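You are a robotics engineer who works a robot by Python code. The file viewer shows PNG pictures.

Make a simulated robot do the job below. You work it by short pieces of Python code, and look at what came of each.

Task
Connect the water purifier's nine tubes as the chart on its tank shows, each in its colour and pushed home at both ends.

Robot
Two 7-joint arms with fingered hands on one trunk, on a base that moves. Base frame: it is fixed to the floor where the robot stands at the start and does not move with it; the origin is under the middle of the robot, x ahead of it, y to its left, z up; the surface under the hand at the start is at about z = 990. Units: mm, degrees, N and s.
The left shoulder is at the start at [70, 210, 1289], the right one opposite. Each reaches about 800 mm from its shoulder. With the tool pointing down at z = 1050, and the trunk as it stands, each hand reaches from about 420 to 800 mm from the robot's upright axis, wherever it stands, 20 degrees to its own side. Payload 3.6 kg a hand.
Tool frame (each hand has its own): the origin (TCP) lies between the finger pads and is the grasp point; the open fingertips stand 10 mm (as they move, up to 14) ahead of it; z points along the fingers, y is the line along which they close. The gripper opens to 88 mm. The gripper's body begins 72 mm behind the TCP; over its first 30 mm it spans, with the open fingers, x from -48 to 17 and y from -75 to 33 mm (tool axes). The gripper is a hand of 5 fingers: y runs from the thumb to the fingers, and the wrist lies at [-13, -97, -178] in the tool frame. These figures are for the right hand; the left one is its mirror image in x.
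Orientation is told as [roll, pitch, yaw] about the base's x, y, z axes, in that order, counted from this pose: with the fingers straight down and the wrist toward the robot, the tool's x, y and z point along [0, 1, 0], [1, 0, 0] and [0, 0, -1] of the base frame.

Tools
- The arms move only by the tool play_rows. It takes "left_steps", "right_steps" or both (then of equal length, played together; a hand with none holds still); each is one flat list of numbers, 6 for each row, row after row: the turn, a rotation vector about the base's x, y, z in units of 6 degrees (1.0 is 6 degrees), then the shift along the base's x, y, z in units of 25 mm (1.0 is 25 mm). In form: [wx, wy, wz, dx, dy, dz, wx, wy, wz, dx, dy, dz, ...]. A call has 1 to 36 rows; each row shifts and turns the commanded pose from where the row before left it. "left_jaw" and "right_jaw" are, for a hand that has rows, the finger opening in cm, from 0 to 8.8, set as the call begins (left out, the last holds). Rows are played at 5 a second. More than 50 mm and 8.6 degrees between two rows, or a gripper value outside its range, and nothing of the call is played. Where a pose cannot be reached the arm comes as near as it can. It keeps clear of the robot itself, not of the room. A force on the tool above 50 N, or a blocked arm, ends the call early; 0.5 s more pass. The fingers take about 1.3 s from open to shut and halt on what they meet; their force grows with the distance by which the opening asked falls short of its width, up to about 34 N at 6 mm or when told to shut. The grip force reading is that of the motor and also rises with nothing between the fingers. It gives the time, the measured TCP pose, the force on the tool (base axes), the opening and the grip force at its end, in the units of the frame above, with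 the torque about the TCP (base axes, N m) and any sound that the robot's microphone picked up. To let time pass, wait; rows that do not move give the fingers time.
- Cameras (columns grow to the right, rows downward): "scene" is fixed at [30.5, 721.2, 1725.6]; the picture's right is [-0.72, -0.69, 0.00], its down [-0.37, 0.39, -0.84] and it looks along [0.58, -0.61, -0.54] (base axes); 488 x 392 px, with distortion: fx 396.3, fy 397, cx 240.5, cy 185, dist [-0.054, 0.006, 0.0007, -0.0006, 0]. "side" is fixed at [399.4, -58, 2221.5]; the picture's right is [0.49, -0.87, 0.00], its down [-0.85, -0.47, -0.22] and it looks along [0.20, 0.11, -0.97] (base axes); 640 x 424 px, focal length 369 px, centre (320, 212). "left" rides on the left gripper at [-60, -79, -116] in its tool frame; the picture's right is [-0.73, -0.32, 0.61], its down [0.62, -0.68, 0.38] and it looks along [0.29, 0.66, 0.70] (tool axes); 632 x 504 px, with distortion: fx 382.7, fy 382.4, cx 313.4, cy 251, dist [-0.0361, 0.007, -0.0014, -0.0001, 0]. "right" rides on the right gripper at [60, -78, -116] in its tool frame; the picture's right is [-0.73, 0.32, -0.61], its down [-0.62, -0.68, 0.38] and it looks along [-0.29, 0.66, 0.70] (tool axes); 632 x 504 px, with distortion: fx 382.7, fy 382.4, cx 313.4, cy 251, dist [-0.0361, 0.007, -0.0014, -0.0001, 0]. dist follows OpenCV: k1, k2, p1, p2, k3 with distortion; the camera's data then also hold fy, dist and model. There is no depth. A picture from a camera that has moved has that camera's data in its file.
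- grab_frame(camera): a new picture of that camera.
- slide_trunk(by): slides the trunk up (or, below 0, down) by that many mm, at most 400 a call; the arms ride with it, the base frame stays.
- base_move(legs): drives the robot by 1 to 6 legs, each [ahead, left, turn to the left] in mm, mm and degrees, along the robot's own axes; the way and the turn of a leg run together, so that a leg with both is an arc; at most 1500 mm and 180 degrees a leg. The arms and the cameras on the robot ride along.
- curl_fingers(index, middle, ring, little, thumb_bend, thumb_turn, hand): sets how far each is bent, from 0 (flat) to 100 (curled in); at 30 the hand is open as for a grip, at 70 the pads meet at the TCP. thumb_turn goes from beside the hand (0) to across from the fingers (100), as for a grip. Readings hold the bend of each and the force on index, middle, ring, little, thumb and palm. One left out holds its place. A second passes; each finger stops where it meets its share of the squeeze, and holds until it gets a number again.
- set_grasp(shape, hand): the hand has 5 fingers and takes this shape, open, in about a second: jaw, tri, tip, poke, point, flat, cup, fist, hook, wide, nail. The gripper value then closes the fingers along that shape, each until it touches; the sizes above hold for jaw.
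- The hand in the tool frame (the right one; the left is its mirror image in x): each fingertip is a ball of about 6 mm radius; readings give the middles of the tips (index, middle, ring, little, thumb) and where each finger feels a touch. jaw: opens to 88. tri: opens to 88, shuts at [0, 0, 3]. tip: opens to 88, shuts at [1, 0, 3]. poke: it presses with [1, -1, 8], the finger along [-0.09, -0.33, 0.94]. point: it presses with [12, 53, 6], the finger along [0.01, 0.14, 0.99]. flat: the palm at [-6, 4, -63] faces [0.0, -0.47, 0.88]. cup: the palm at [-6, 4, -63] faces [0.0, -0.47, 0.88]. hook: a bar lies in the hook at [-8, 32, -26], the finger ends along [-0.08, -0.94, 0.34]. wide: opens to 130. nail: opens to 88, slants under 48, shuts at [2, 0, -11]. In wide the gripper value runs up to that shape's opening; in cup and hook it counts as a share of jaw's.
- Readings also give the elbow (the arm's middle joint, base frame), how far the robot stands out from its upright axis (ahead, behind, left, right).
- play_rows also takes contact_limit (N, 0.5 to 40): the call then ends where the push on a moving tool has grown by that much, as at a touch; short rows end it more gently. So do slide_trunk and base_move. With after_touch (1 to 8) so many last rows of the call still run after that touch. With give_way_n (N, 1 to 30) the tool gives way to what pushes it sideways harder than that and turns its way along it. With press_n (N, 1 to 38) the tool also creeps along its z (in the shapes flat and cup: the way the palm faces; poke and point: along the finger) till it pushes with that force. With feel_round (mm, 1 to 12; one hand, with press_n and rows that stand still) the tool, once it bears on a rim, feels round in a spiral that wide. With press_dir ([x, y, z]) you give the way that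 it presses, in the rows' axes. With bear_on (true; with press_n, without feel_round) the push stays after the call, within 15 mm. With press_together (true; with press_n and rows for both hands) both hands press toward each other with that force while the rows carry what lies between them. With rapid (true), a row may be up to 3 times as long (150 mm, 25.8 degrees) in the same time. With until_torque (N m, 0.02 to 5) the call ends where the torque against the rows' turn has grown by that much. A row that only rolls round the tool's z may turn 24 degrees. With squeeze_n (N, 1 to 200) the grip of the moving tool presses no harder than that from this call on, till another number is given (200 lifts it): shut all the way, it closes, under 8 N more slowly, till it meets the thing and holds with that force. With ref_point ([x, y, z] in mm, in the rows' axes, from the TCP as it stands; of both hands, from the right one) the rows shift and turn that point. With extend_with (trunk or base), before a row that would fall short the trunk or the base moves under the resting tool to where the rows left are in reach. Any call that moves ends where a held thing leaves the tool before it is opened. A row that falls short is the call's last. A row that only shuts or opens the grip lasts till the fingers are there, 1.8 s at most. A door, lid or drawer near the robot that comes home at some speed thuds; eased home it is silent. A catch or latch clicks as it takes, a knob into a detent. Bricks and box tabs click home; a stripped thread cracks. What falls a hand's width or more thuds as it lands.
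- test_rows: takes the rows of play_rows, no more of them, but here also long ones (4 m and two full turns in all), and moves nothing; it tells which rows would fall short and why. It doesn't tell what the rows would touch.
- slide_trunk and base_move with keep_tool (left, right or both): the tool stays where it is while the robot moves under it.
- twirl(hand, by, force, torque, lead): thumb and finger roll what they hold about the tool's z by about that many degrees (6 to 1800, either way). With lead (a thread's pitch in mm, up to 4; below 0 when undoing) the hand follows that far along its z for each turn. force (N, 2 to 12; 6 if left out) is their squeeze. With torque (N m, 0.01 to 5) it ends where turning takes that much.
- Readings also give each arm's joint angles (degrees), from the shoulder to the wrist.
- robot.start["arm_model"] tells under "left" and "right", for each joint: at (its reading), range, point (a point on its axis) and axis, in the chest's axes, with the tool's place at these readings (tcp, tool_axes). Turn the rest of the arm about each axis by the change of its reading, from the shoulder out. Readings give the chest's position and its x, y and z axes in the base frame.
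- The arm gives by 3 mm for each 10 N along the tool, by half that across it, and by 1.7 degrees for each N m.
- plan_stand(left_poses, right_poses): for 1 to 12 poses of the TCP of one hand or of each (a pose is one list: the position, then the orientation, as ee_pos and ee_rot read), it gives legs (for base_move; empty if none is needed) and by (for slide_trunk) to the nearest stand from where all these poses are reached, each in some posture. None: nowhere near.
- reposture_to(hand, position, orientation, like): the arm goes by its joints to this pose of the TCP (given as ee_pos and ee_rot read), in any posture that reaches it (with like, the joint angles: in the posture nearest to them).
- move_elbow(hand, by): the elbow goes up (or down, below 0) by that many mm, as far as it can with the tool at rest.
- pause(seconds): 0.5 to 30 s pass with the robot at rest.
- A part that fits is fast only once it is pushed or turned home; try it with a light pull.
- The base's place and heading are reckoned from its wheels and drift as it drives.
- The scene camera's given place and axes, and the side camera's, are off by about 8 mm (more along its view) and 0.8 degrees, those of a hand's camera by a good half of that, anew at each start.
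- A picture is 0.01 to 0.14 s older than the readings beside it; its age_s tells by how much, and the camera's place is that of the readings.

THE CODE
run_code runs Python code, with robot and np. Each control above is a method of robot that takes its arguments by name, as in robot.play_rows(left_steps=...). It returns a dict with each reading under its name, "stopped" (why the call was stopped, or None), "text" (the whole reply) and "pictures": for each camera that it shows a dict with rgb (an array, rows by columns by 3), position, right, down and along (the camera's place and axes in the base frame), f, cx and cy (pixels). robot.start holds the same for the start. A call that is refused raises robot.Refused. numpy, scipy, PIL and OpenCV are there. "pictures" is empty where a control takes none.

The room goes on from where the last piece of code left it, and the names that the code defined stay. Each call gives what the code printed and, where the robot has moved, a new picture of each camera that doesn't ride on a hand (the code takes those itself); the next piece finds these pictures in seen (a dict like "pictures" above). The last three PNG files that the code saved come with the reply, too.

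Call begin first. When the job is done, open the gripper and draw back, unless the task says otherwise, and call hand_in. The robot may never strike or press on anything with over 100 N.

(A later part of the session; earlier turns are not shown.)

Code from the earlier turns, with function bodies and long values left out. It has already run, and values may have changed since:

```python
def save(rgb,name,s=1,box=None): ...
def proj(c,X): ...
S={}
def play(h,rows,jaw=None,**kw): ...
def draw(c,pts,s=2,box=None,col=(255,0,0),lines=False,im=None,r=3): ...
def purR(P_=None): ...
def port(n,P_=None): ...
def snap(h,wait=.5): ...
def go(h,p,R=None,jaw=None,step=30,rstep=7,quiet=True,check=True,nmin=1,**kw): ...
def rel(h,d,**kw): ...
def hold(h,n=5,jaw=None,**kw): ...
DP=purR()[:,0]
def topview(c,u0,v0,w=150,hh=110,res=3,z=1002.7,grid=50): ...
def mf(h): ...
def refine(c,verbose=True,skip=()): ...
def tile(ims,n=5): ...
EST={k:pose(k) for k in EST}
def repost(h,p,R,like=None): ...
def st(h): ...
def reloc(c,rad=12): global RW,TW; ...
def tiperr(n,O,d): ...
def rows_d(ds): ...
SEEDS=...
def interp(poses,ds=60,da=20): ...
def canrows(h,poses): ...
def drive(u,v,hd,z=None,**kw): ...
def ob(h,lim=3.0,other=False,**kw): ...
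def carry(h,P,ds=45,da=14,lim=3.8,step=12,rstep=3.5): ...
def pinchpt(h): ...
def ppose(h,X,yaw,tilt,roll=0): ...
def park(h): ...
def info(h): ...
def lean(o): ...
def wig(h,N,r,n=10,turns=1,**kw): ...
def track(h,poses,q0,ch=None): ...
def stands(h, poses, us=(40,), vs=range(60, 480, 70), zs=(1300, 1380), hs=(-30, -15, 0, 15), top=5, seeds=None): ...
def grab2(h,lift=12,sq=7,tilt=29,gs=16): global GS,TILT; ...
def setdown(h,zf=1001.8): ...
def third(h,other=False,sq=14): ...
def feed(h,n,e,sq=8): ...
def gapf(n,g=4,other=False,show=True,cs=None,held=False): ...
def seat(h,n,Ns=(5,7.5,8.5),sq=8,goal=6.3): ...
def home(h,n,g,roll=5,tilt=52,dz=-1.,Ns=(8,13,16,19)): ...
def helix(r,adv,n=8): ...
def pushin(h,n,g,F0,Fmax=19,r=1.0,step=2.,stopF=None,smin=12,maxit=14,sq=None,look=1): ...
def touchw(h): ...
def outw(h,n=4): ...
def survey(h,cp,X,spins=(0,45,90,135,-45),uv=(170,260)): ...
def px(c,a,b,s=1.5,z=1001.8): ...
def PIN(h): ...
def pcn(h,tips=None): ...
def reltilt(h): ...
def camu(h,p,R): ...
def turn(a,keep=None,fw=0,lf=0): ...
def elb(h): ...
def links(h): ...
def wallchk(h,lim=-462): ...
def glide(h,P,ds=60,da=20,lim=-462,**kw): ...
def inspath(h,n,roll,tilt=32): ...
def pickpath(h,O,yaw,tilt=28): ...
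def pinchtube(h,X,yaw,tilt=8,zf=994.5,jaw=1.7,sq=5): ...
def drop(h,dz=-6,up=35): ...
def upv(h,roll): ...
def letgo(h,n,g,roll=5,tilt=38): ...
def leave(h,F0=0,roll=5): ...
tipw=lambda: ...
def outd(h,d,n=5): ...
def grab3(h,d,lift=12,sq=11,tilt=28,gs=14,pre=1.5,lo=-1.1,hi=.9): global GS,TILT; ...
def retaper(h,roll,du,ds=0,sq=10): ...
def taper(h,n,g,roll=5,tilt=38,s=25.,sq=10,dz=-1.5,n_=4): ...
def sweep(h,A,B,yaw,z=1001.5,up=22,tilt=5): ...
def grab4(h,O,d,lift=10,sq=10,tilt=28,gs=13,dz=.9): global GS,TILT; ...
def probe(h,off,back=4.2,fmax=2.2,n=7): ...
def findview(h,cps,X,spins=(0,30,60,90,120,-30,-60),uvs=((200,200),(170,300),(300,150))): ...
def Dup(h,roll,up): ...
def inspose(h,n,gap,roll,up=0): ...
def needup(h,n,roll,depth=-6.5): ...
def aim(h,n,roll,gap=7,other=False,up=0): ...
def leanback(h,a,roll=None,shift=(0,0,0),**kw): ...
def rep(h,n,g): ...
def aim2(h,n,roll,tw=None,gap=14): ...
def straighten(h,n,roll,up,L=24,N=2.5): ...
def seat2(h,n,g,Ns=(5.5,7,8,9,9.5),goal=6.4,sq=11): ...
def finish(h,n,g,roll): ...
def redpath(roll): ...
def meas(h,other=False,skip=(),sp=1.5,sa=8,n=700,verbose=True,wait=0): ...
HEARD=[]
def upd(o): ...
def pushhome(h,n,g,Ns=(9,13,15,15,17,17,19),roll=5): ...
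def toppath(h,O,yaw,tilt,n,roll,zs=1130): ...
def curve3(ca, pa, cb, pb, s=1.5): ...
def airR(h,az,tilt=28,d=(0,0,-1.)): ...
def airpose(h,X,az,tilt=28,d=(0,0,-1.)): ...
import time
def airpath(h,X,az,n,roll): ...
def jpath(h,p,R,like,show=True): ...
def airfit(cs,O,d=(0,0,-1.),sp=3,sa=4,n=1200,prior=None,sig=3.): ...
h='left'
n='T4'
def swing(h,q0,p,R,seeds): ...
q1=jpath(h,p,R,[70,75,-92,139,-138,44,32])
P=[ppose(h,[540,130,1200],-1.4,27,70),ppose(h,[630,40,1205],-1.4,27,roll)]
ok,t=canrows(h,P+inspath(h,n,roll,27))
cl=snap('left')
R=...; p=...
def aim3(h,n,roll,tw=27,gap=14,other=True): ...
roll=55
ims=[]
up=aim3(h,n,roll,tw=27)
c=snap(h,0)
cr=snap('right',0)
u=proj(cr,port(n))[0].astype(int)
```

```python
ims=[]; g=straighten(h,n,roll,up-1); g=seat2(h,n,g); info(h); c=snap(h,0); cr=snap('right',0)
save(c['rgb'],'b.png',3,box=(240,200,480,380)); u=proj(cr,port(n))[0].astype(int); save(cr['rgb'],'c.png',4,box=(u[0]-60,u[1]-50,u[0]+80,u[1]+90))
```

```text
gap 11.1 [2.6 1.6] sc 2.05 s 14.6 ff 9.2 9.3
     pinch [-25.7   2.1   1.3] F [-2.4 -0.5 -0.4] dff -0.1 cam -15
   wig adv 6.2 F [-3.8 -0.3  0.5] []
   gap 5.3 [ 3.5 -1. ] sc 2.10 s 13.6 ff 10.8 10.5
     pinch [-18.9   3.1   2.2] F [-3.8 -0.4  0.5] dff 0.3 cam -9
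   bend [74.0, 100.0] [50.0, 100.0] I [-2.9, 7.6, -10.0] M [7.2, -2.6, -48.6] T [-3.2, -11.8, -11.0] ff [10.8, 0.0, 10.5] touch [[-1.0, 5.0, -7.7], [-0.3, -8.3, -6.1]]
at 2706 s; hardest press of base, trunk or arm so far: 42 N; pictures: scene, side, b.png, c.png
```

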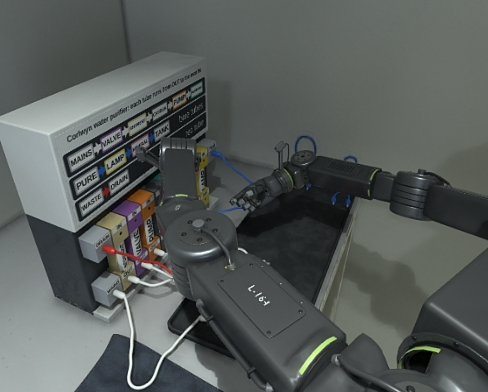

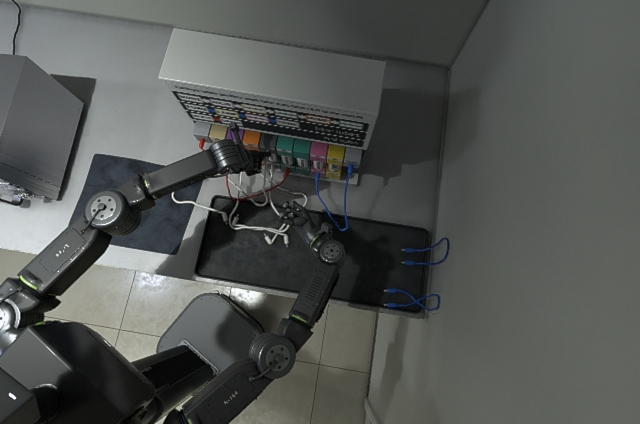

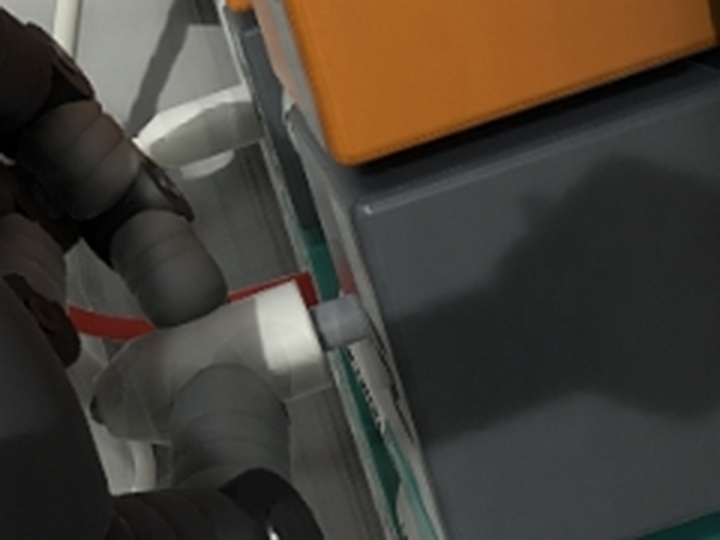

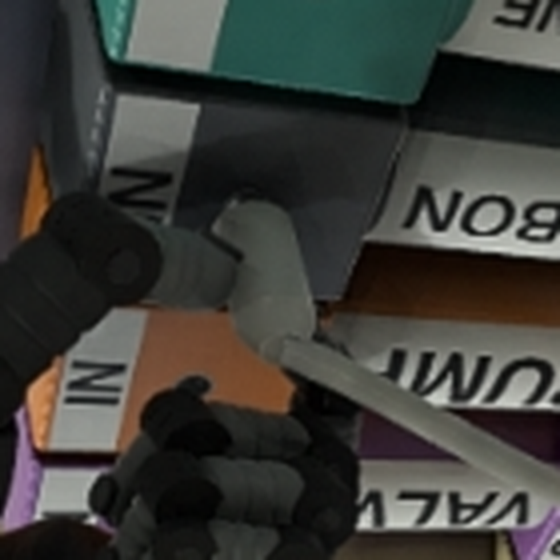

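```python
ims=[]; print(canrows(h,[ppose(h,port(n)-DP*35,-1.4,38,roll),ppose(h,port(n)-DP*22,-1.4,38,roll)]))
g,ok,F0=finish(h,n,g,roll); print(HEARD[-2:]); c=snap(h,0); cr=snap('right',0)
save(c['rgb'],'b.png',1.3); u=proj(cr,port(n))[0].astype(int); save(cr['rgb'],'c.png',4,box=(u[0]-60,u[1]-50,u[0]+80,u[1]+90))
```

```text
(True, 'every row is in reach')
   gap 6.0 [2.5 0.9] sc 2.29 s 30.0 ff 0.0 0.1
   bend [74.0, 100.0] [50.0, 100.0] I [-3.9, 8.1, -10.1] M [6.9, -1.9, -50.0] T [-2.6, -11.0, -11.6] ff [9.4, 0.0, 7.5] touch [[-5.3, 4.9, -10.0], [-4.8, -8.5, -10.5]]
   out -2.0894110697614146 F [-2.6  0.9 -0.5]
   bend [74.0, 100.0] [50.0, 100.0] I [-3.7, 7.3, -9.6] M [7.1, -2.1, -49.3] T [-1.5, -9.7, -11.9] ff [10.9, 0.0, 7.9] touch [[-5.3, 5.2, -9.0], [-4.1, -7.0, -10.0]]
   out -2.0325533507200277 F [-2.6  0.8  0.3]
   bend [74.0, 100.0] [50.0, 100.0] I [-4.8, 7.8, -9.9] M [7.7, -2.7, -48.8] T [-1.8, -10.5, -12.0] ff [10.4, 0.0, 7.8] touch [[-4.6, 4.8, -9.4], [-3.4, -8.1, -9.9]]
   out 0.9627167744303392 F [-2.7  0.6 -0.1]
   gap 5.4 [ 1.2 -0. ] sc 2.37 s 24.8 ff 10.4 7.8
   wig adv -1.5 F [-9.1  1.2 -3.7] []
   gap 4.7 [-0.3  0.9] sc 2.40 s 25.5 ff 18.4 6.8
   wig adv 5.2 F [-12.1  -1.1  -7.2] []
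   gap 4.3 [1.3 1.6] sc 2.25 s 23.1 ff 18.0 7.0
NOT HOME T4 gap 4.3
[]
at 2743 s; hardest press of base, trunk or arm so far: 42 N; pictures: scene, side, b.png, c.png
```

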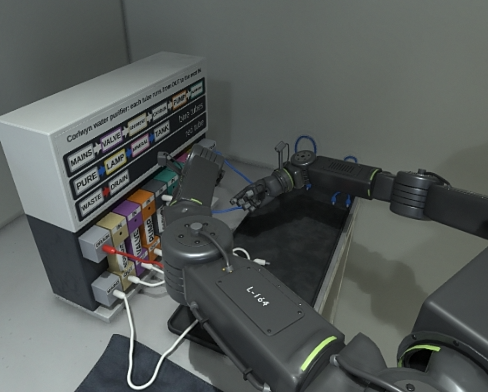

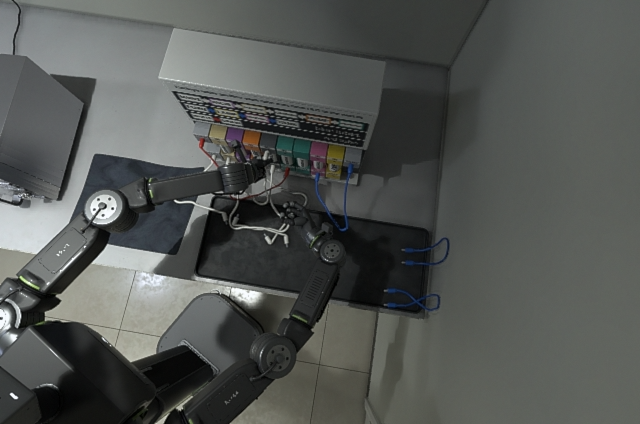

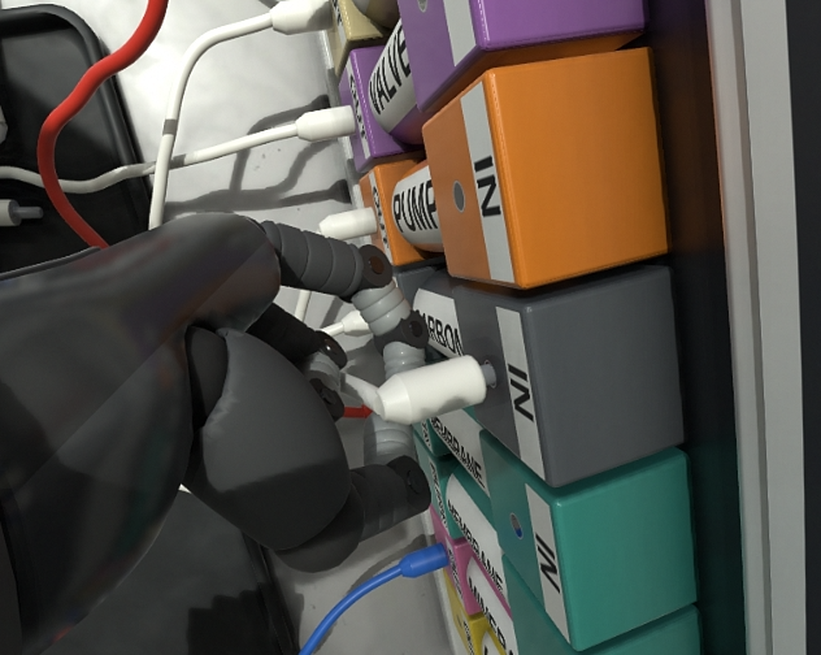

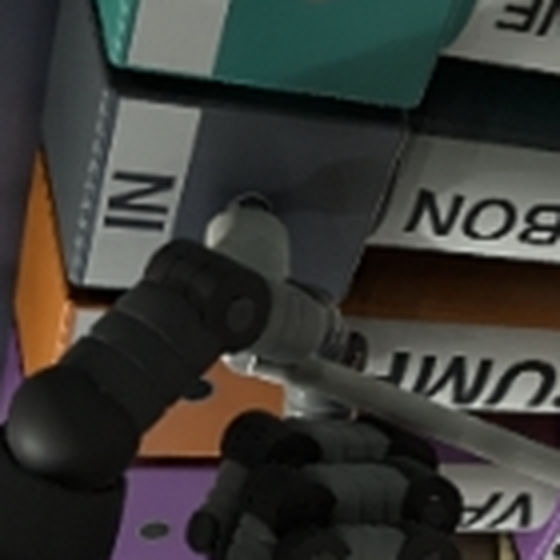

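```python
g=rep(h,n,g); info(h); st(h)
f=purR().T@mf(h); play(h,rows_d([purR()@np.array([-1.2,0,-.3])]*4)+[[0]*6]*2); hold(h,5,jaw=2.0); g=rep(h,n,g); U=upv(h,roll); print('U',U,'pinch along U',(pinchpt(h)-port(n))@U,'along y',(pinchpt(h)-port(n))@EST[h][1][:,1])
c=snap(h,0); save(c['rgb'],'b.png',3,box=(200,200,440,380))
```

```text
   gap 3.8 [1.9 3.8] sc 2.17 s 23.6 ff 18.0 7.0
     pinch [-27.4  -2.   -3.4] F [-12.   -1.4  -7.2] dff 11.0 cam -47
   bend [75.0, 100.0] [50.0, 100.0] I [-9.2, 5.8, -11.1] M [7.7, -2.7, -48.8] T [1.1, -6.8, -13.2] ff [18.0, 0.0, 7.0] touch [[-9.2, 0.6, -9.6], [-3.1, -5.7, -15.7]]
left p [ 729.6     8.69 1179.6 ] q [  87.    8.  -92.   46. -115.   66.   12.] elb [ 474.  328. 1356.] F [-13.45  -0.52  -9.2 ] open 3.6 grip 11.8
   gap 5.6 [-0.4  6.8] sc 2.25 s 24.4 ff 0.0 0.0
     pinch [-30.   -4.4  -4. ] F [-0.4 -0.5 -0.8] dff 0.0 cam -50
U [0.02 0.82 0.57] pinch along U -6.1834013364534215 along y 1.4502158100424176
at 2748 s; hardest press of base, trunk or arm so far: 42 N; pictures: scene, side, b.png
```

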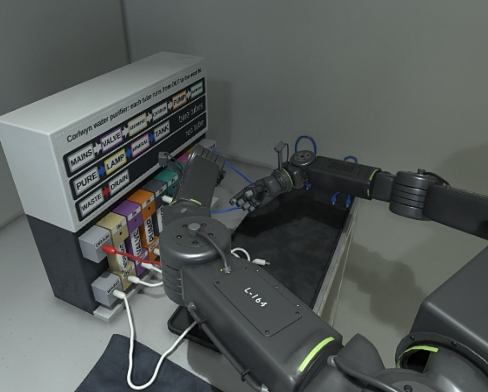

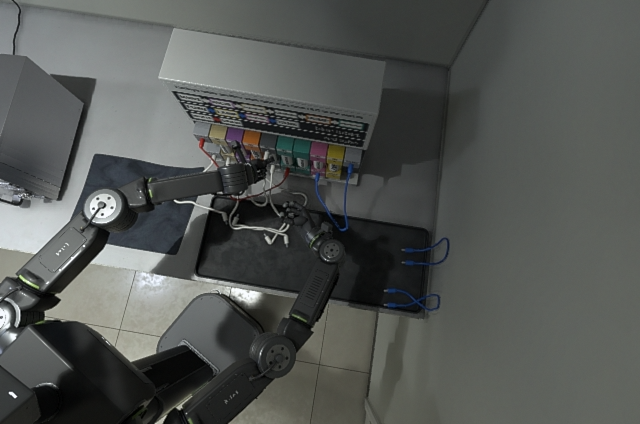

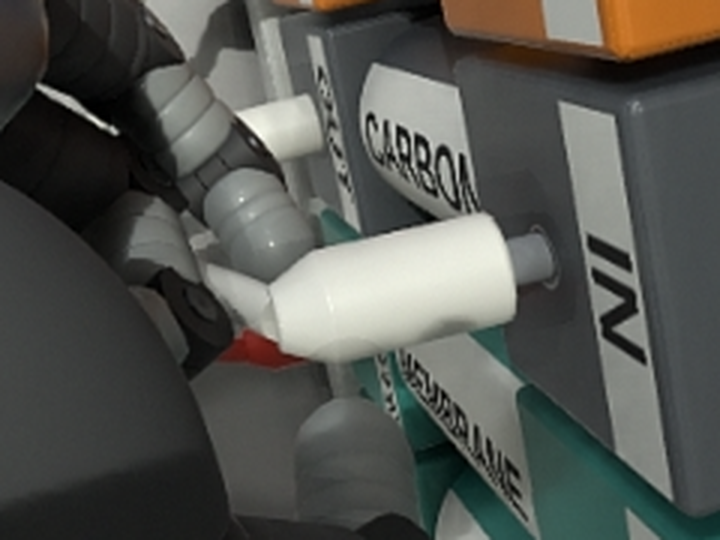

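```python
def pin_rel(h,n,roll):
    U=upv(h,roll); Y=np.cross(U,DP); v=pinchpt(h)-port(n); return np.round([v@DP,v@U,v@Y],1)
snap(h,0); p,R=ppose(h,port(n)-DP*(5.6+25)+0.3*U,-1.4,36,roll); go(h,p,R,step=2,contact_limit=3); snap(h); print(pin_rel(h,n,roll))
p,R=ppose(h,port(n)-DP*(5.6+25)+0.3*U,-1.4,36,roll); go(h,p,R,step=2,contact_limit=3)
hold(h,3); F0=mf(h); hold(h,7,jaw=0,squeeze_n=10); w=outw(h,6); hold(h,3); info(h); print('   out',w,'F',np.round(mf(h)-F0,1)); g=rep(h,n,g); print(pin_rel(h,n,roll))
c=snap(h,0); save(c['rgb'],'b.png',3,box=(200,200,440,380))
```

```text
go left err [2.46 2.92 3.2 ] rot [-0.11 -0.23  0.02] q [  88.   11.  -92.   51. -114.   67.   11.]
[-29.2   4.1  -0.6]
   bend [74.0, 100.0] [50.0, 100.0] I [-2.3, 7.7, -10.2] M [6.8, -2.2, -49.3] T [-2.2, -13.6, -11.5] ff [5.9, 0.0, 4.9] touch [[-5.0, 5.3, -7.0], [-3.4, -8.1, -7.8]]
   out 3.4936327408612384 F [-1.5  0.6  0.2]
   gap 6.0 [ 2.  -0.2] sc 2.21 s 25.0 ff 5.9 4.9
     pinch [-31.    0.1   2.7] F [-1.4  0.5 -0.2] dff 1.0 cam -45
[-30.8   1.    0.5]
at 2757 s; hardest press of base, trunk or arm so far: 42 N; pictures: scene, side, b.png
```

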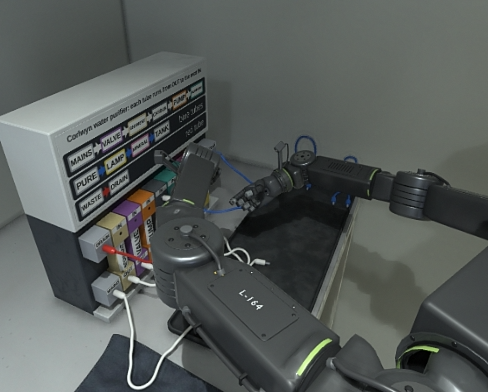

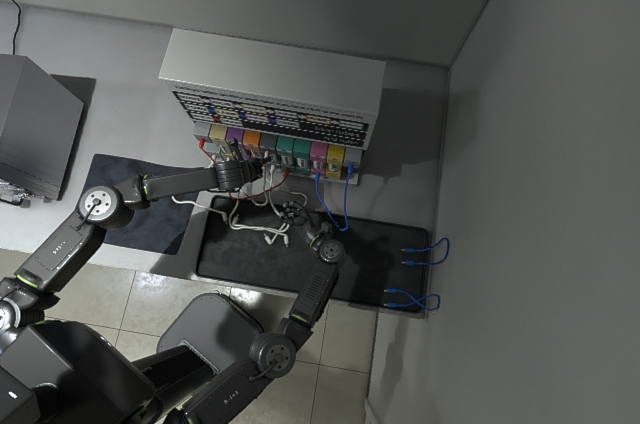

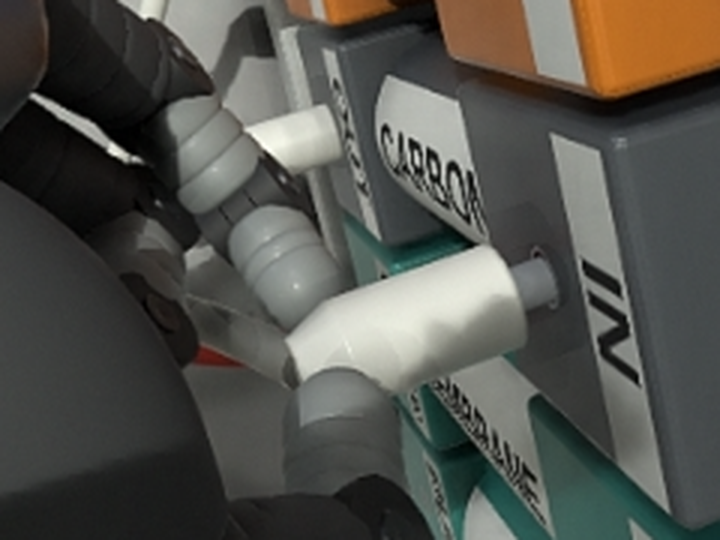

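```python
w,F0=retaper(h,roll,-1.0); g=rep(h,n,g); print(pin_rel(h,n,roll))
if w is not None and -1<w<3:
    k0=len(HEARD); o=wig(h,8,1.0,n=10,squeeze_n=12); g=rep(h,n,g); print(pin_rel(h,n,roll),outw(h)); info(h); print(HEARD[k0:])
c=snap(h,0); save(c['rgb'],'b.png',3,box=(200,200,440,380))
```

```text
bend [74.0, 100.0] [50.0, 100.0] I [-3.4, 9.4, -10.5] M [7.0, -2.2, -48.4] T [-1.1, -12.5, -11.4] ff [5.7, 0.1, 4.9] touch [[-4.0, 5.6, -8.9], [-2.3, -8.2, -10.7]]
   out 2.013496205831865 F [-1.3  0.3  0.1]
   gap 6.0 [2.6 0. ] sc 2.20 s 24.5 ff 5.7 4.9
     pinch [-30.4  -0.1   1.1] F [-1.2  0.1  0.1] dff 0.8 cam -45
[-30.2  -0.1   0.3]
   wig adv 2.9 F [-7.8  1.4  0. ] []
   gap 4.4 [1.9 0.8] sc 2.11 s 22.4 ff 14.8 12.8
     pinch [-26.7   1.2   1.5] F [-7.8  1.2  0. ] dff 2.0 cam -42
[-27.6   0.1   0.8] 3.8100738266839844
   bend [74.0, 100.0] [50.0, 100.0] I [-6.4, 9.6, -10.7] M [7.0, -2.2, -48.4] T [-2.2, -12.5, -11.6] ff [14.4, 0.1, 14.0] touch [[-8.5, 4.5, -6.1], [-4.0, -8.5, -8.5]]
[]
at 2769 s; hardest press of base, trunk or arm so far: 42 N; pictures: scene, side, b.png
```

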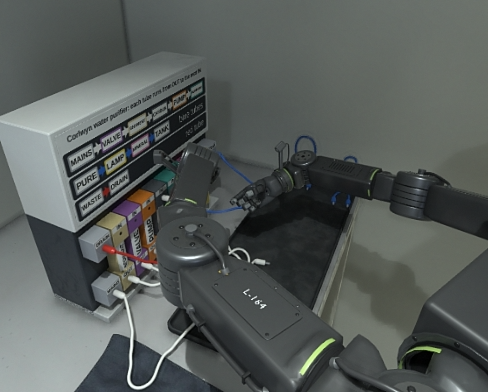

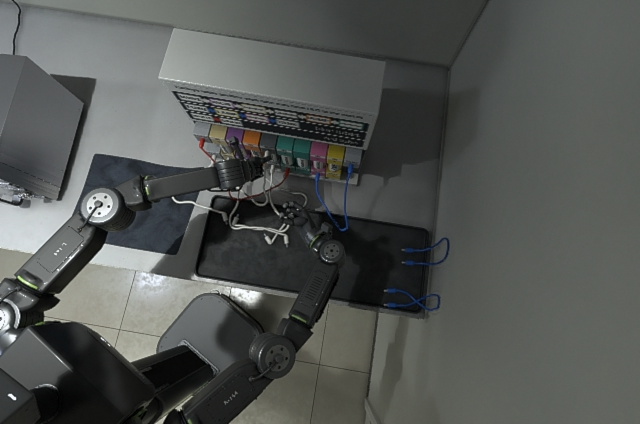

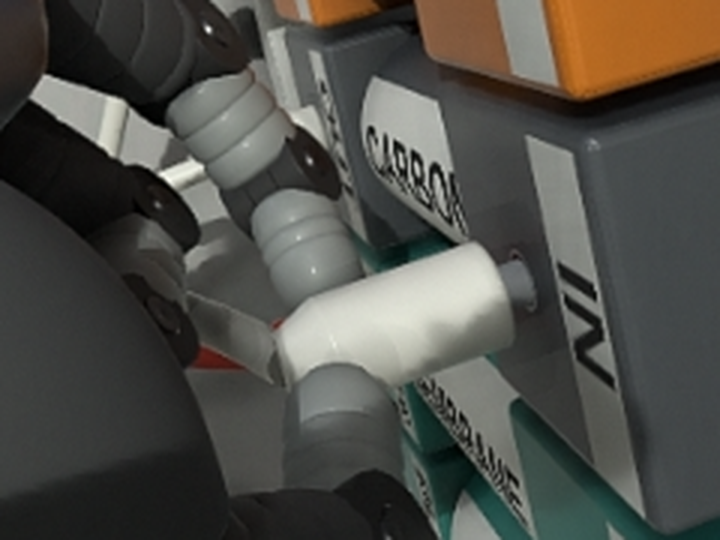

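```python
g,ok=pushhome(h,n,g,Ns=(12,14,15,17,17)); print(HEARD[-2:],pin_rel(h,n,roll)); info(h)
if ok: leave(h,F0,roll); g=gapf(n,0.)
c=snap(h,0); save(c['rgb'],'b.png',3,box=(200,200,440,380))
```

```text
wig adv -0.9 F [-11.8   1.3  -0.1] []
   gap 5.0 [3.3 2.5] sc 2.08 s 21.6 ff 15.3 14.2
HEARD snap
   wig adv 6.4 F [-12.   2.   0.] []
   gap -0.1 [ 0.7 -2.4] sc 2.02 s 19.8 ff 16.2 12.6
HOME T4 gap -0.1
['snap'] [-21.8  -0.1  -0.1]
   bend [73.0, 100.0] [50.0, 100.0] I [-6.3, 9.7, -9.5] M [7.0, -2.2, -48.4] T [-3.3, -10.8, -11.4] ff [16.2, 0.1, 12.6] touch [[-7.5, 6.1, -5.7], [-4.4, -7.1, -10.6]]
   gap -0.1 [ 0.2 -0.6] sc 1.96 s 33.6 ff 0.1 0.0
at 2781 s; hardest press of base, trunk or arm so far: 42 N; pictures: scene, side, b.png
```

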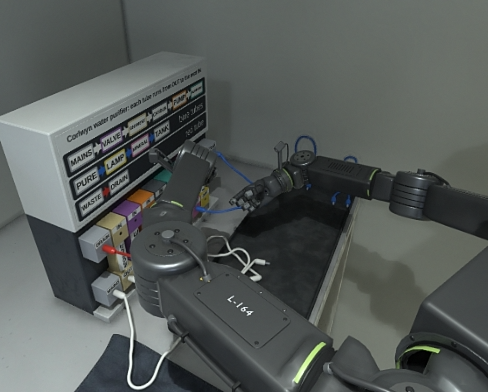

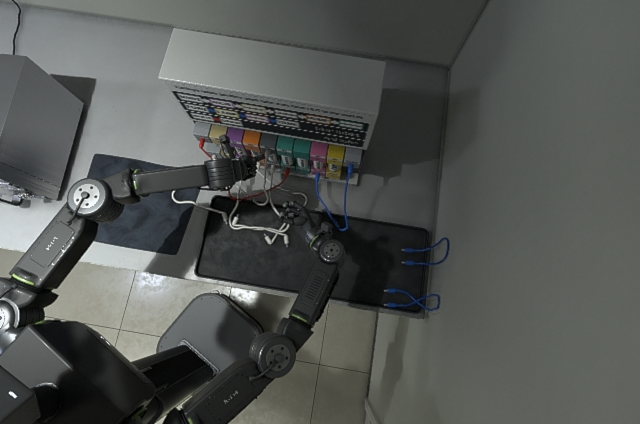

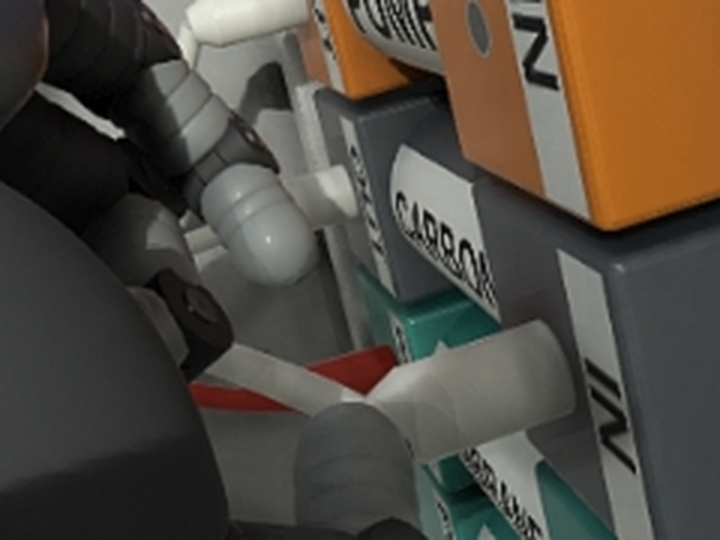

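```python
rel(h,[-25,15,25],step=10,contact_limit=5); rel(h,[-90,40,25],step=25); st(h)
pr,Rr=EST['right']; glide('right',[(pr+[-100,-60,40],Rr)]); park('right'); st('right')
c=survey('left',np.array([450,190,1290.]),np.array([580,90,1002.]),uv=(190,230)); st('left'); save(c['rgb'],'a.png',1.5); save(topview(c,570,110,240,150,res=2.2),'b.png'); cA=c
```

```text
left p [ 609.65   87.08 1247.3 ] q [ 110.   28. -110.   99. -105.   70.   40.] elb [ 492.  437. 1467.] F [ 0.35  0.09 -0.3 ] open 22.1 grip 0.0
  repost right hand would fall short: row 9, 10 (row 9: joint 6, 7 at its end (1 is at the shoulder); short b
right p [ 392.3   -33.16 1340.4 ] q [  91.   71.  -77.  134. -100.   50.   25.] elb [ -37. -207. 1386.] F [ 0.59 -0.42 -0.6 ] open 32.5 grip 0.1
right p [ 392.3   -33.16 1340.4 ] q [  91.   71.  -77.  134. -100.   50.   25.] elb [ -37. -207. 1386.] F [ 0.59 -0.42 -0.6 ] open 32.5 grip 0.1
left p [ 504.88  202.11 1151.1 ] q [ 112.   48. -125.  129. -126.   60.  -55.] elb [ 490.  550. 1446.] F [-0.38 -0.18  0.2 ] open 22.1 grip 0.1
at 2798 s; hardest press of base, trunk or arm so far: 42 N; pictures: scene, side, a.png, b.png
```

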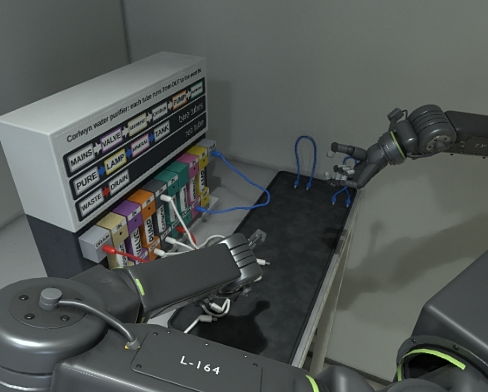

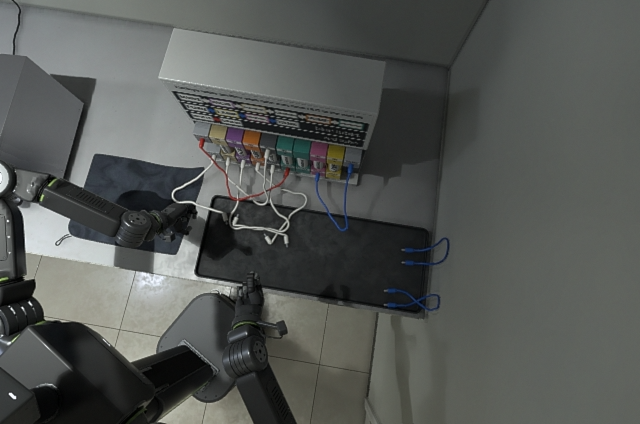

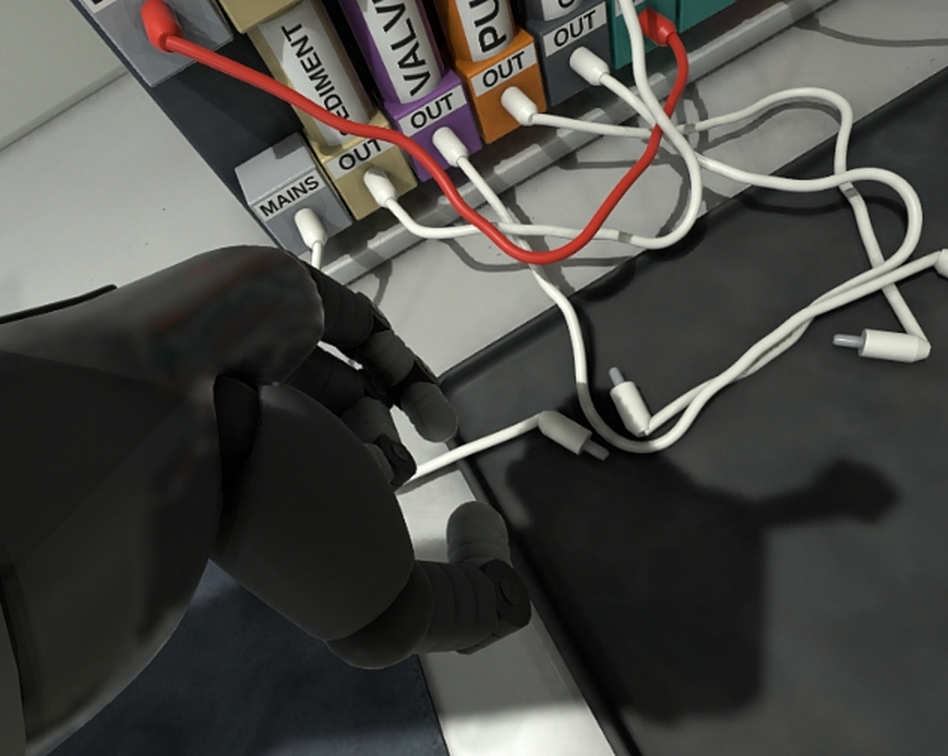

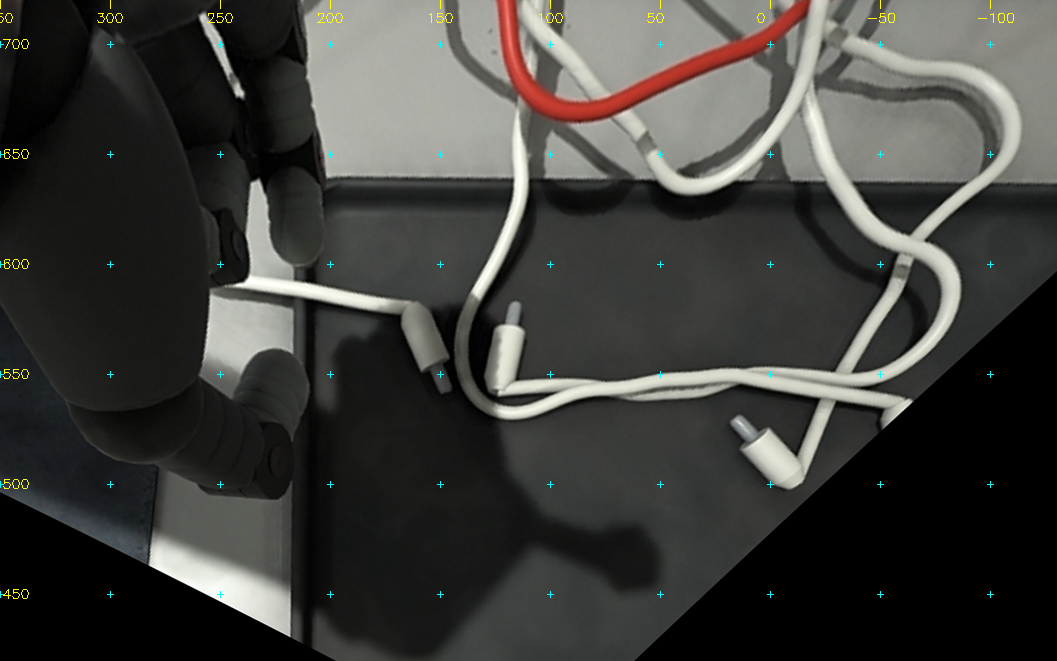

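```python
def joint(items,top=6,**kw):
    D={}
    for hh,P in items:
        for r in stands(hh,interp(P),top=999,seeds=SEEDS,**kw): D.setdefault(r[1:],[]).append(r[0])
    return sorted([(min(v),k,v) for k,v in D.items()],reverse=True)[:top]
t0=time.time()
for az in (15,40,65):
  for roll_ in (20,45):
    Lp=[ppose('left',(591,236,1080),-97,8),ppose('left',(591,236,1003),-97,8),ppose('left',(560,240,1100),-110,8),ppose('left',(540,230,1150),max(az-180,-135),8)]
    print(az,roll_,joint([('left',Lp),('right',airpath('right',(500,180,1120),az,'T2',roll_))],top=4,vs=range(110,460,70),zs=(1380,),hs=(-30,-15,0,15,30)))
print(time.time()-t0)
```

```text
15 20 [(14, (40, 390, 1380, -15), [24, 14]), (10, (40, 320, 1380, 0), [28, 10]), (10, (40, 250, 1380, 0), [30, 10]), (8, (40, 390, 1380, 0), [17, 8])]
15 45 [(18, (40, 320, 1380, -15), [23, 18]), (17, (40, 390, 1380, 0), [17, 17]), (12, (40, 320, 1380, 0), [28, 12]), (12, (40, 250, 1380, -15), [24, 12])]
40 20 [(14, (40, 390, 1380, -15), [24, 14]), (11, (40, 320, 1380, 0), [28, 11]), (11, (40, 250, 1380, 0), [30, 11]), (9, (40, 180, 1380, 15), [31, 9])]
40 45 [(23, (40, 250, 1380, 0), [30, 23]), (22, (40, 180, 1380, 0), [31, 22]), (20, (40, 320, 1380, 0), [28, 20]), (20, (40, 110, 1380, 0), [32, 20])]
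65 20 [(11, (40, 320, 1380, 0), [28, 11]), (11, (40, 250, 1380, 0), [30, 11]), (9, (40, 180, 1380, 15), [31, 9]), (8, (40, 180, 1380, 0), [30, 8])]
65 45 [(23, (40, 250, 1380, 0), [30, 23]), (22, (40, 180, 1380, 0), [30, 22]), (20, (40, 110, 1380, 15), [35, 20]), (20, (40, 110, 1380, 0), [28, 20])]
20.44049644470215
at 2798 s; hardest press of base, trunk or arm so far: 42 N; pictures: none, as the robot has not moved
```

```python
rel('left',[-20,20,80],step=25); park('left'); st('left')
drive(40,250,0,1380,contact_limit=15)
p,R=findview('left',[(470,330,1290),(450,330,1280),(480,360,1300)],(700,150,1100),uvs=((200,200),(250,150),(300,150)))
glide('left',[(p,R)]); cl=snap('left'); reloc(cl); st('left'); save(cl['rgb'],'a.png',1.5)
```

```text
left p [ 519.93  192.82 1339.2 ] q [ 120.   71. -109.  134.  -98.   40.   27.] elb [ 437.  657. 1429.] F [ 0.39 -0.99  0.  ] open 22.1 grip 0.1
chest [  39.32  253.19 1376.5 ] heading 0.0
view (470, 330, 1290) (200, 200) 0 [ 566.  306. 1175.]
reloc 4 [ 2.63 -1.53  0.82 -0.03 -0.02 -0.  ] res 0.04 chest [  42.95  249.72 1380.5 ]
left p [ 569.42  304.95 1173.6 ] q [  99.   47. -117.  117. -150.   30.  -69.] elb [ 339.  668. 1404.] F [0.35 0.09 0.4 ] open 22.1 grip 0.1
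at 2820 s; hardest press of base, trunk or arm so far: 42 N; pictures: scene, side, a.png
```

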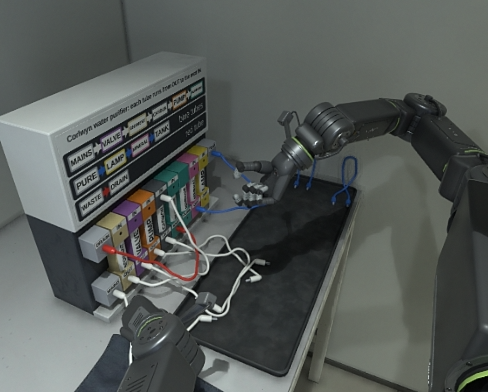

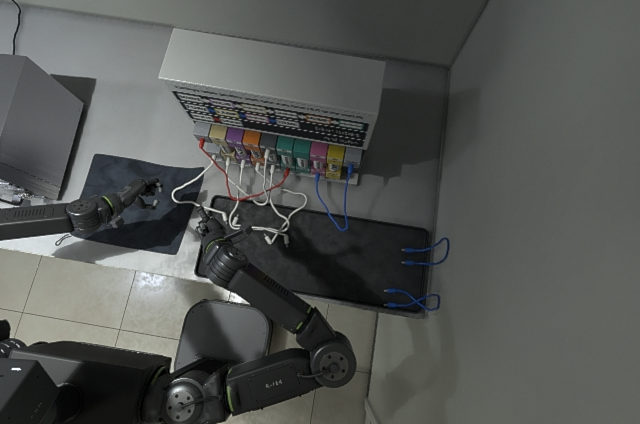

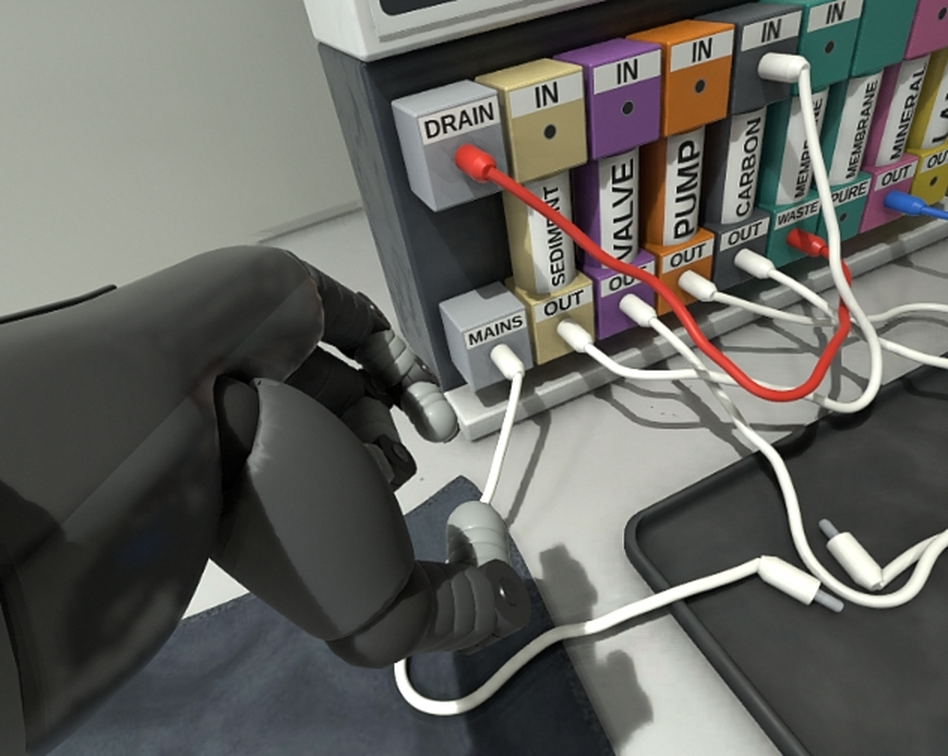

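```python
az=52; n='T2'; roll=42
PR=[airpose('right',(440,-20,1230),az)]+airpath('right',(500,150,1130),az,n,roll)
w,Qs,Es=track('right',interp(PR),SEEDS)
for i in np.argsort(-w)[:5]: print(round(w[i]),np.round(Qs[0,i]),np.round(Qs[5,i]),np.round(Qs[-1,i]))
i=w.argmax(); qR=jpath('right',*PR[0],Qs[0,i])
Lp=[ppose('left',(585,250,1080),-97,8),ppose('left',(591,236,1003),-97,8),ppose('left',(560,240,1100),-110,8),ppose('left',(540,210,1150),-128,8)]
print(canrows('left',Lp))
```

```text
12 [  92.   88. -103.  108.  -23.   69.   15.] [  84.   55. -104.  103.  -39.   46.   14.] [ 102.   24. -118.   74.  -99.   55.   -7.]
12 [ 82.  88. -92. 108. -24.  69.  15.] [ 80.  55. -99. 103. -42.  48.  16.] [ 102.   24. -118.   74.  -99.   55.   -7.]
12 [ 80.  88. -90. 108. -24.  69.  15.] [ 79.  55. -98. 103. -43.  48.  17.] [ 102.   24. -118.   74.  -99.   55.   -7.]
12 [ 76.  88. -86. 108. -24.  69.  15.] [ 78.  56. -96. 103. -44.  49.  18.] [ 102.   24. -118.   74.  -99.   55.   -7.]
12 [ 74.  88. -84. 108. -24.  69.  15.] [ 77.  56. -94. 103. -45.  49.  18.] [ 102.   24. -118.   74.  -99.   55.   -7.]
margin [12.] [ 85.  88. -95. 108. -23.  69.  15.]
  tcp [ 522.  121. 1341.] wrist [ 387.    4. 1437.] elbow [ 236. -242. 1388.]
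  tcp [ 519.   89. 1296.] wrist [ 406.  -22. 1422.] elbow [ 223. -248. 1385.]
  tcp [ 506.   63. 1260.] wrist [ 421.  -52. 1404.] elbow [ 209. -253. 1381.]
  tcp [ 488.   41. 1235.] wrist [ 431.  -84. 1385.] elbow [ 195. -257. 1379.]
  tcp [ 470.   23. 1222.] wrist [ 436. -118. 1364.] elbow [ 181. -261. 1377.]
  tcp [ 455.    7. 1220.] wrist [ 435. -154. 1343.] elbow [ 166. -264. 1375.]
  tcp [ 446.  -12. 1227.] wrist [ 429. -191. 1322.] elbow [ 151. -266. 1374.]
(True, 'every row is in reach')
at 2820 s; hardest press of base, trunk or arm so far: 42 N; pictures: scene, side
```

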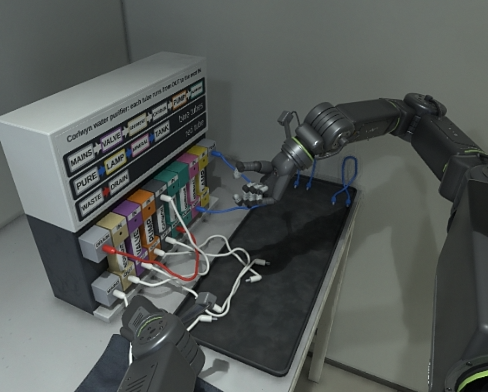

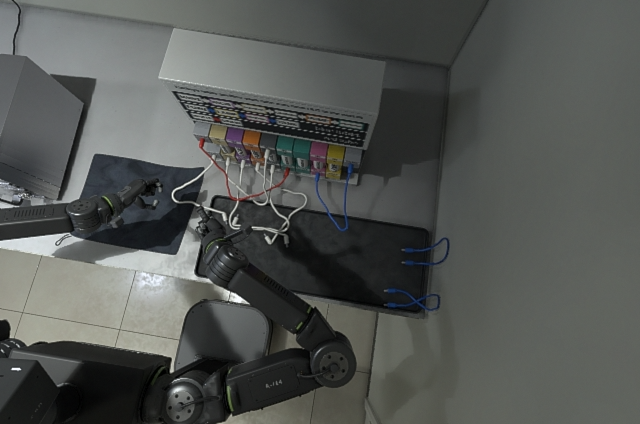

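```python
pR=airpose('right',(510,-10,1230),az); qR=jpath('right',*pR,[80,65,-95,100,-30,65,15],show=False); print(np.round(qR)); repost('right',*pR,like=qR)
h='left'; hold(h,3,jaw=2.2,squeeze_n=20)
glide(h,[ppose(h,(575,262,1100),-97,8),ppose(h,(586,238,1036),-97,8)]); cC=snap(h)
pts=np.array([[580,166,1003],[585,190,1006],[588,212,1008.5],[591,236,1010],[594,260,1010]])
save(draw(cC,pts,1.5,(0,0,632,504),(255,0,255),r=3),'a.png'); print(pinchpt(h))
```

```text
[ 85.  75. -95.  94. -22.  71.  15.]
right p [ 515.15   -2.04 1228.5 ] q [ 79.  75. -86.  95. -24.  72.  17.] elb [ 214. -250. 1359.] F [-0.89 -0.42  0.  ] open 32.5 grip 0.0
[ 586.44  236.92 1037.16]
at 2827 s; hardest press of base, trunk or arm so far: 42 N; pictures: scene, side, a.png
```

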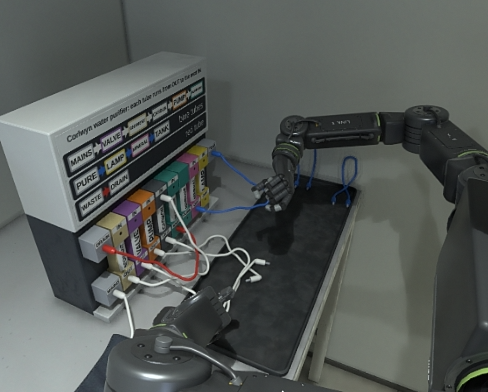

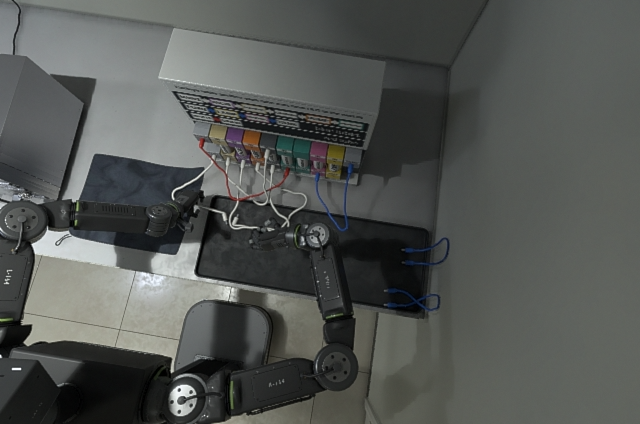

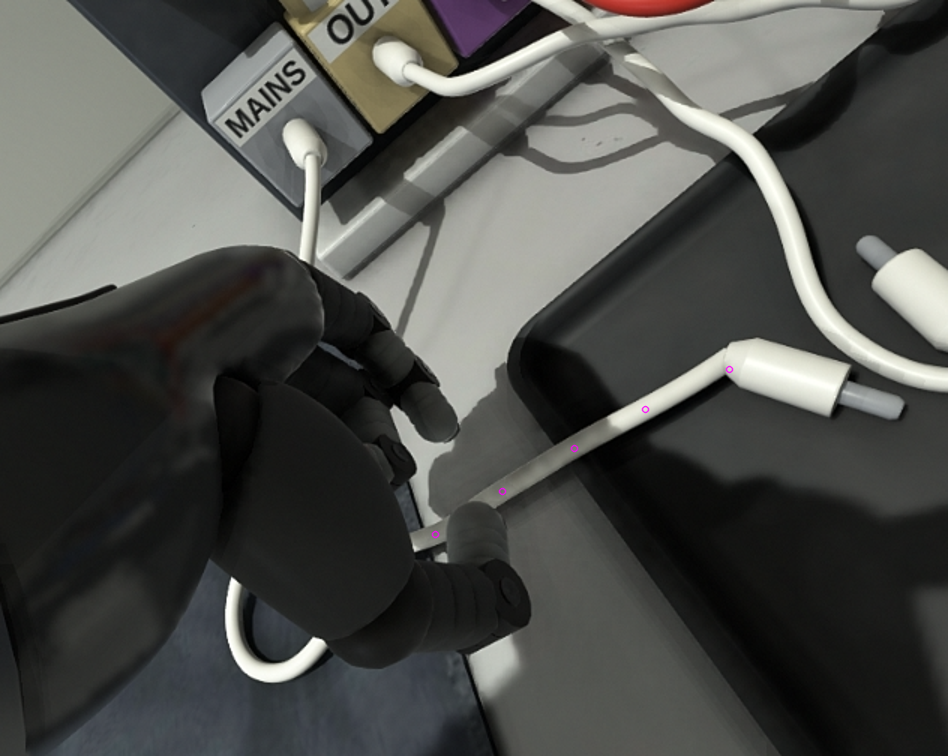

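```python
p,R=ppose(h,(590.5,235,1003),-97,8); go(h,p+[0,0,14],R,step=6); go(h,p,R,step=3,contact_limit=3); hold(h,8,jaw=0,squeeze_n=5); info(h); c1=snap(h); print(pinchpt(h))
rel(h,[0,0,25],step=5); c2=snap(h); info(h)
save(np.hstack([c1['rgb'][150:440,230:632],c2['rgb'][150:440,230:632]]),'a.png',1.6)
```

```text
bend [77.0, 99.0] [53.0, 100.0] I [-4.3, 0.4, -11.2] M [7.9, -1.6, -47.3] T [-2.5, -5.5, -11.9] ff [0.1, 0.0, 0.0] touch []
[ 591.68  235.46 1002.46]
   bend [77.0, 99.0] [53.0, 100.0] I [-4.3, 0.4, -11.2] M [7.9, -1.6, -47.3] T [-2.5, -5.5, -11.9] ff [0.0, 0.0, 0.0] touch []
at 2836 s; hardest press of base, trunk or arm so far: 42 N; pictures: scene, side, a.png
```

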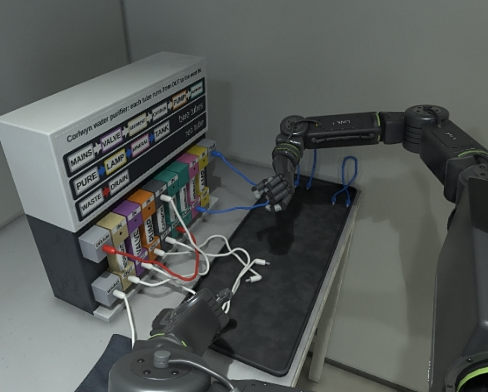

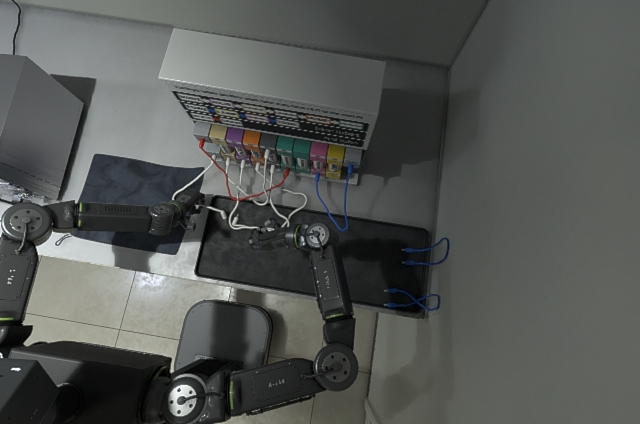

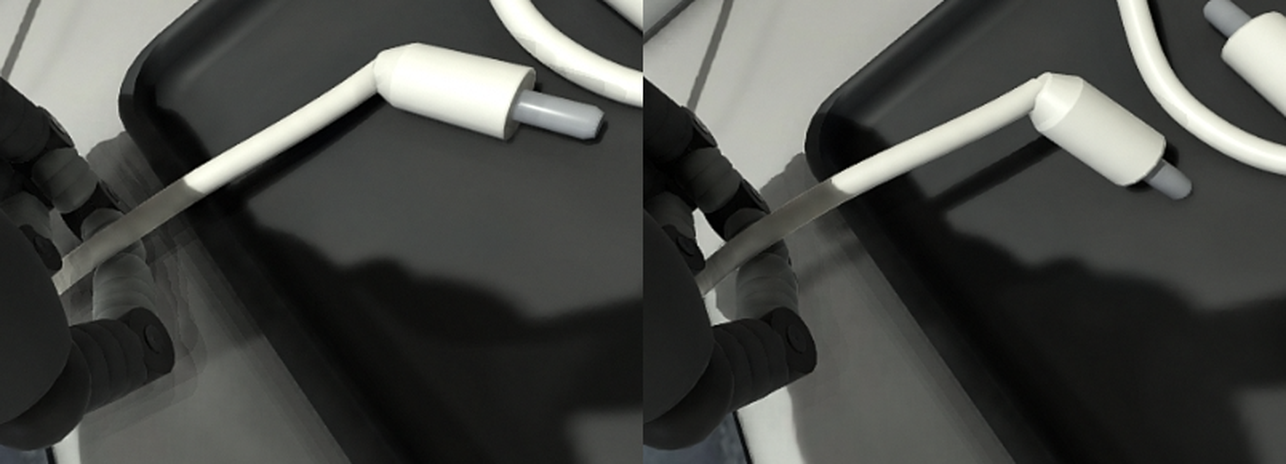

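```python
a=[]
for X,yaw in [((585,240,1070),-97),((565,235,1115),-105),((540,230,1150),-118)]:
    go(h,*ppose(h,X,yaw,8),step=9,rstep=3); c2=snap(h); a.append(c2['rgb'])
save(np.hstack(a),'a.png',.8); upd(robot.pause(seconds=2)); cl=snap('left',0); cr=snap('right',0); save(cl['rgb'],'b.png',1.5); save(cr['rgb'],'c.png',1.5)
```

```text
at 2845 s; hardest press of base, trunk or arm so far: 42 N; pictures: scene, side, a.png, b.png, c.png
```

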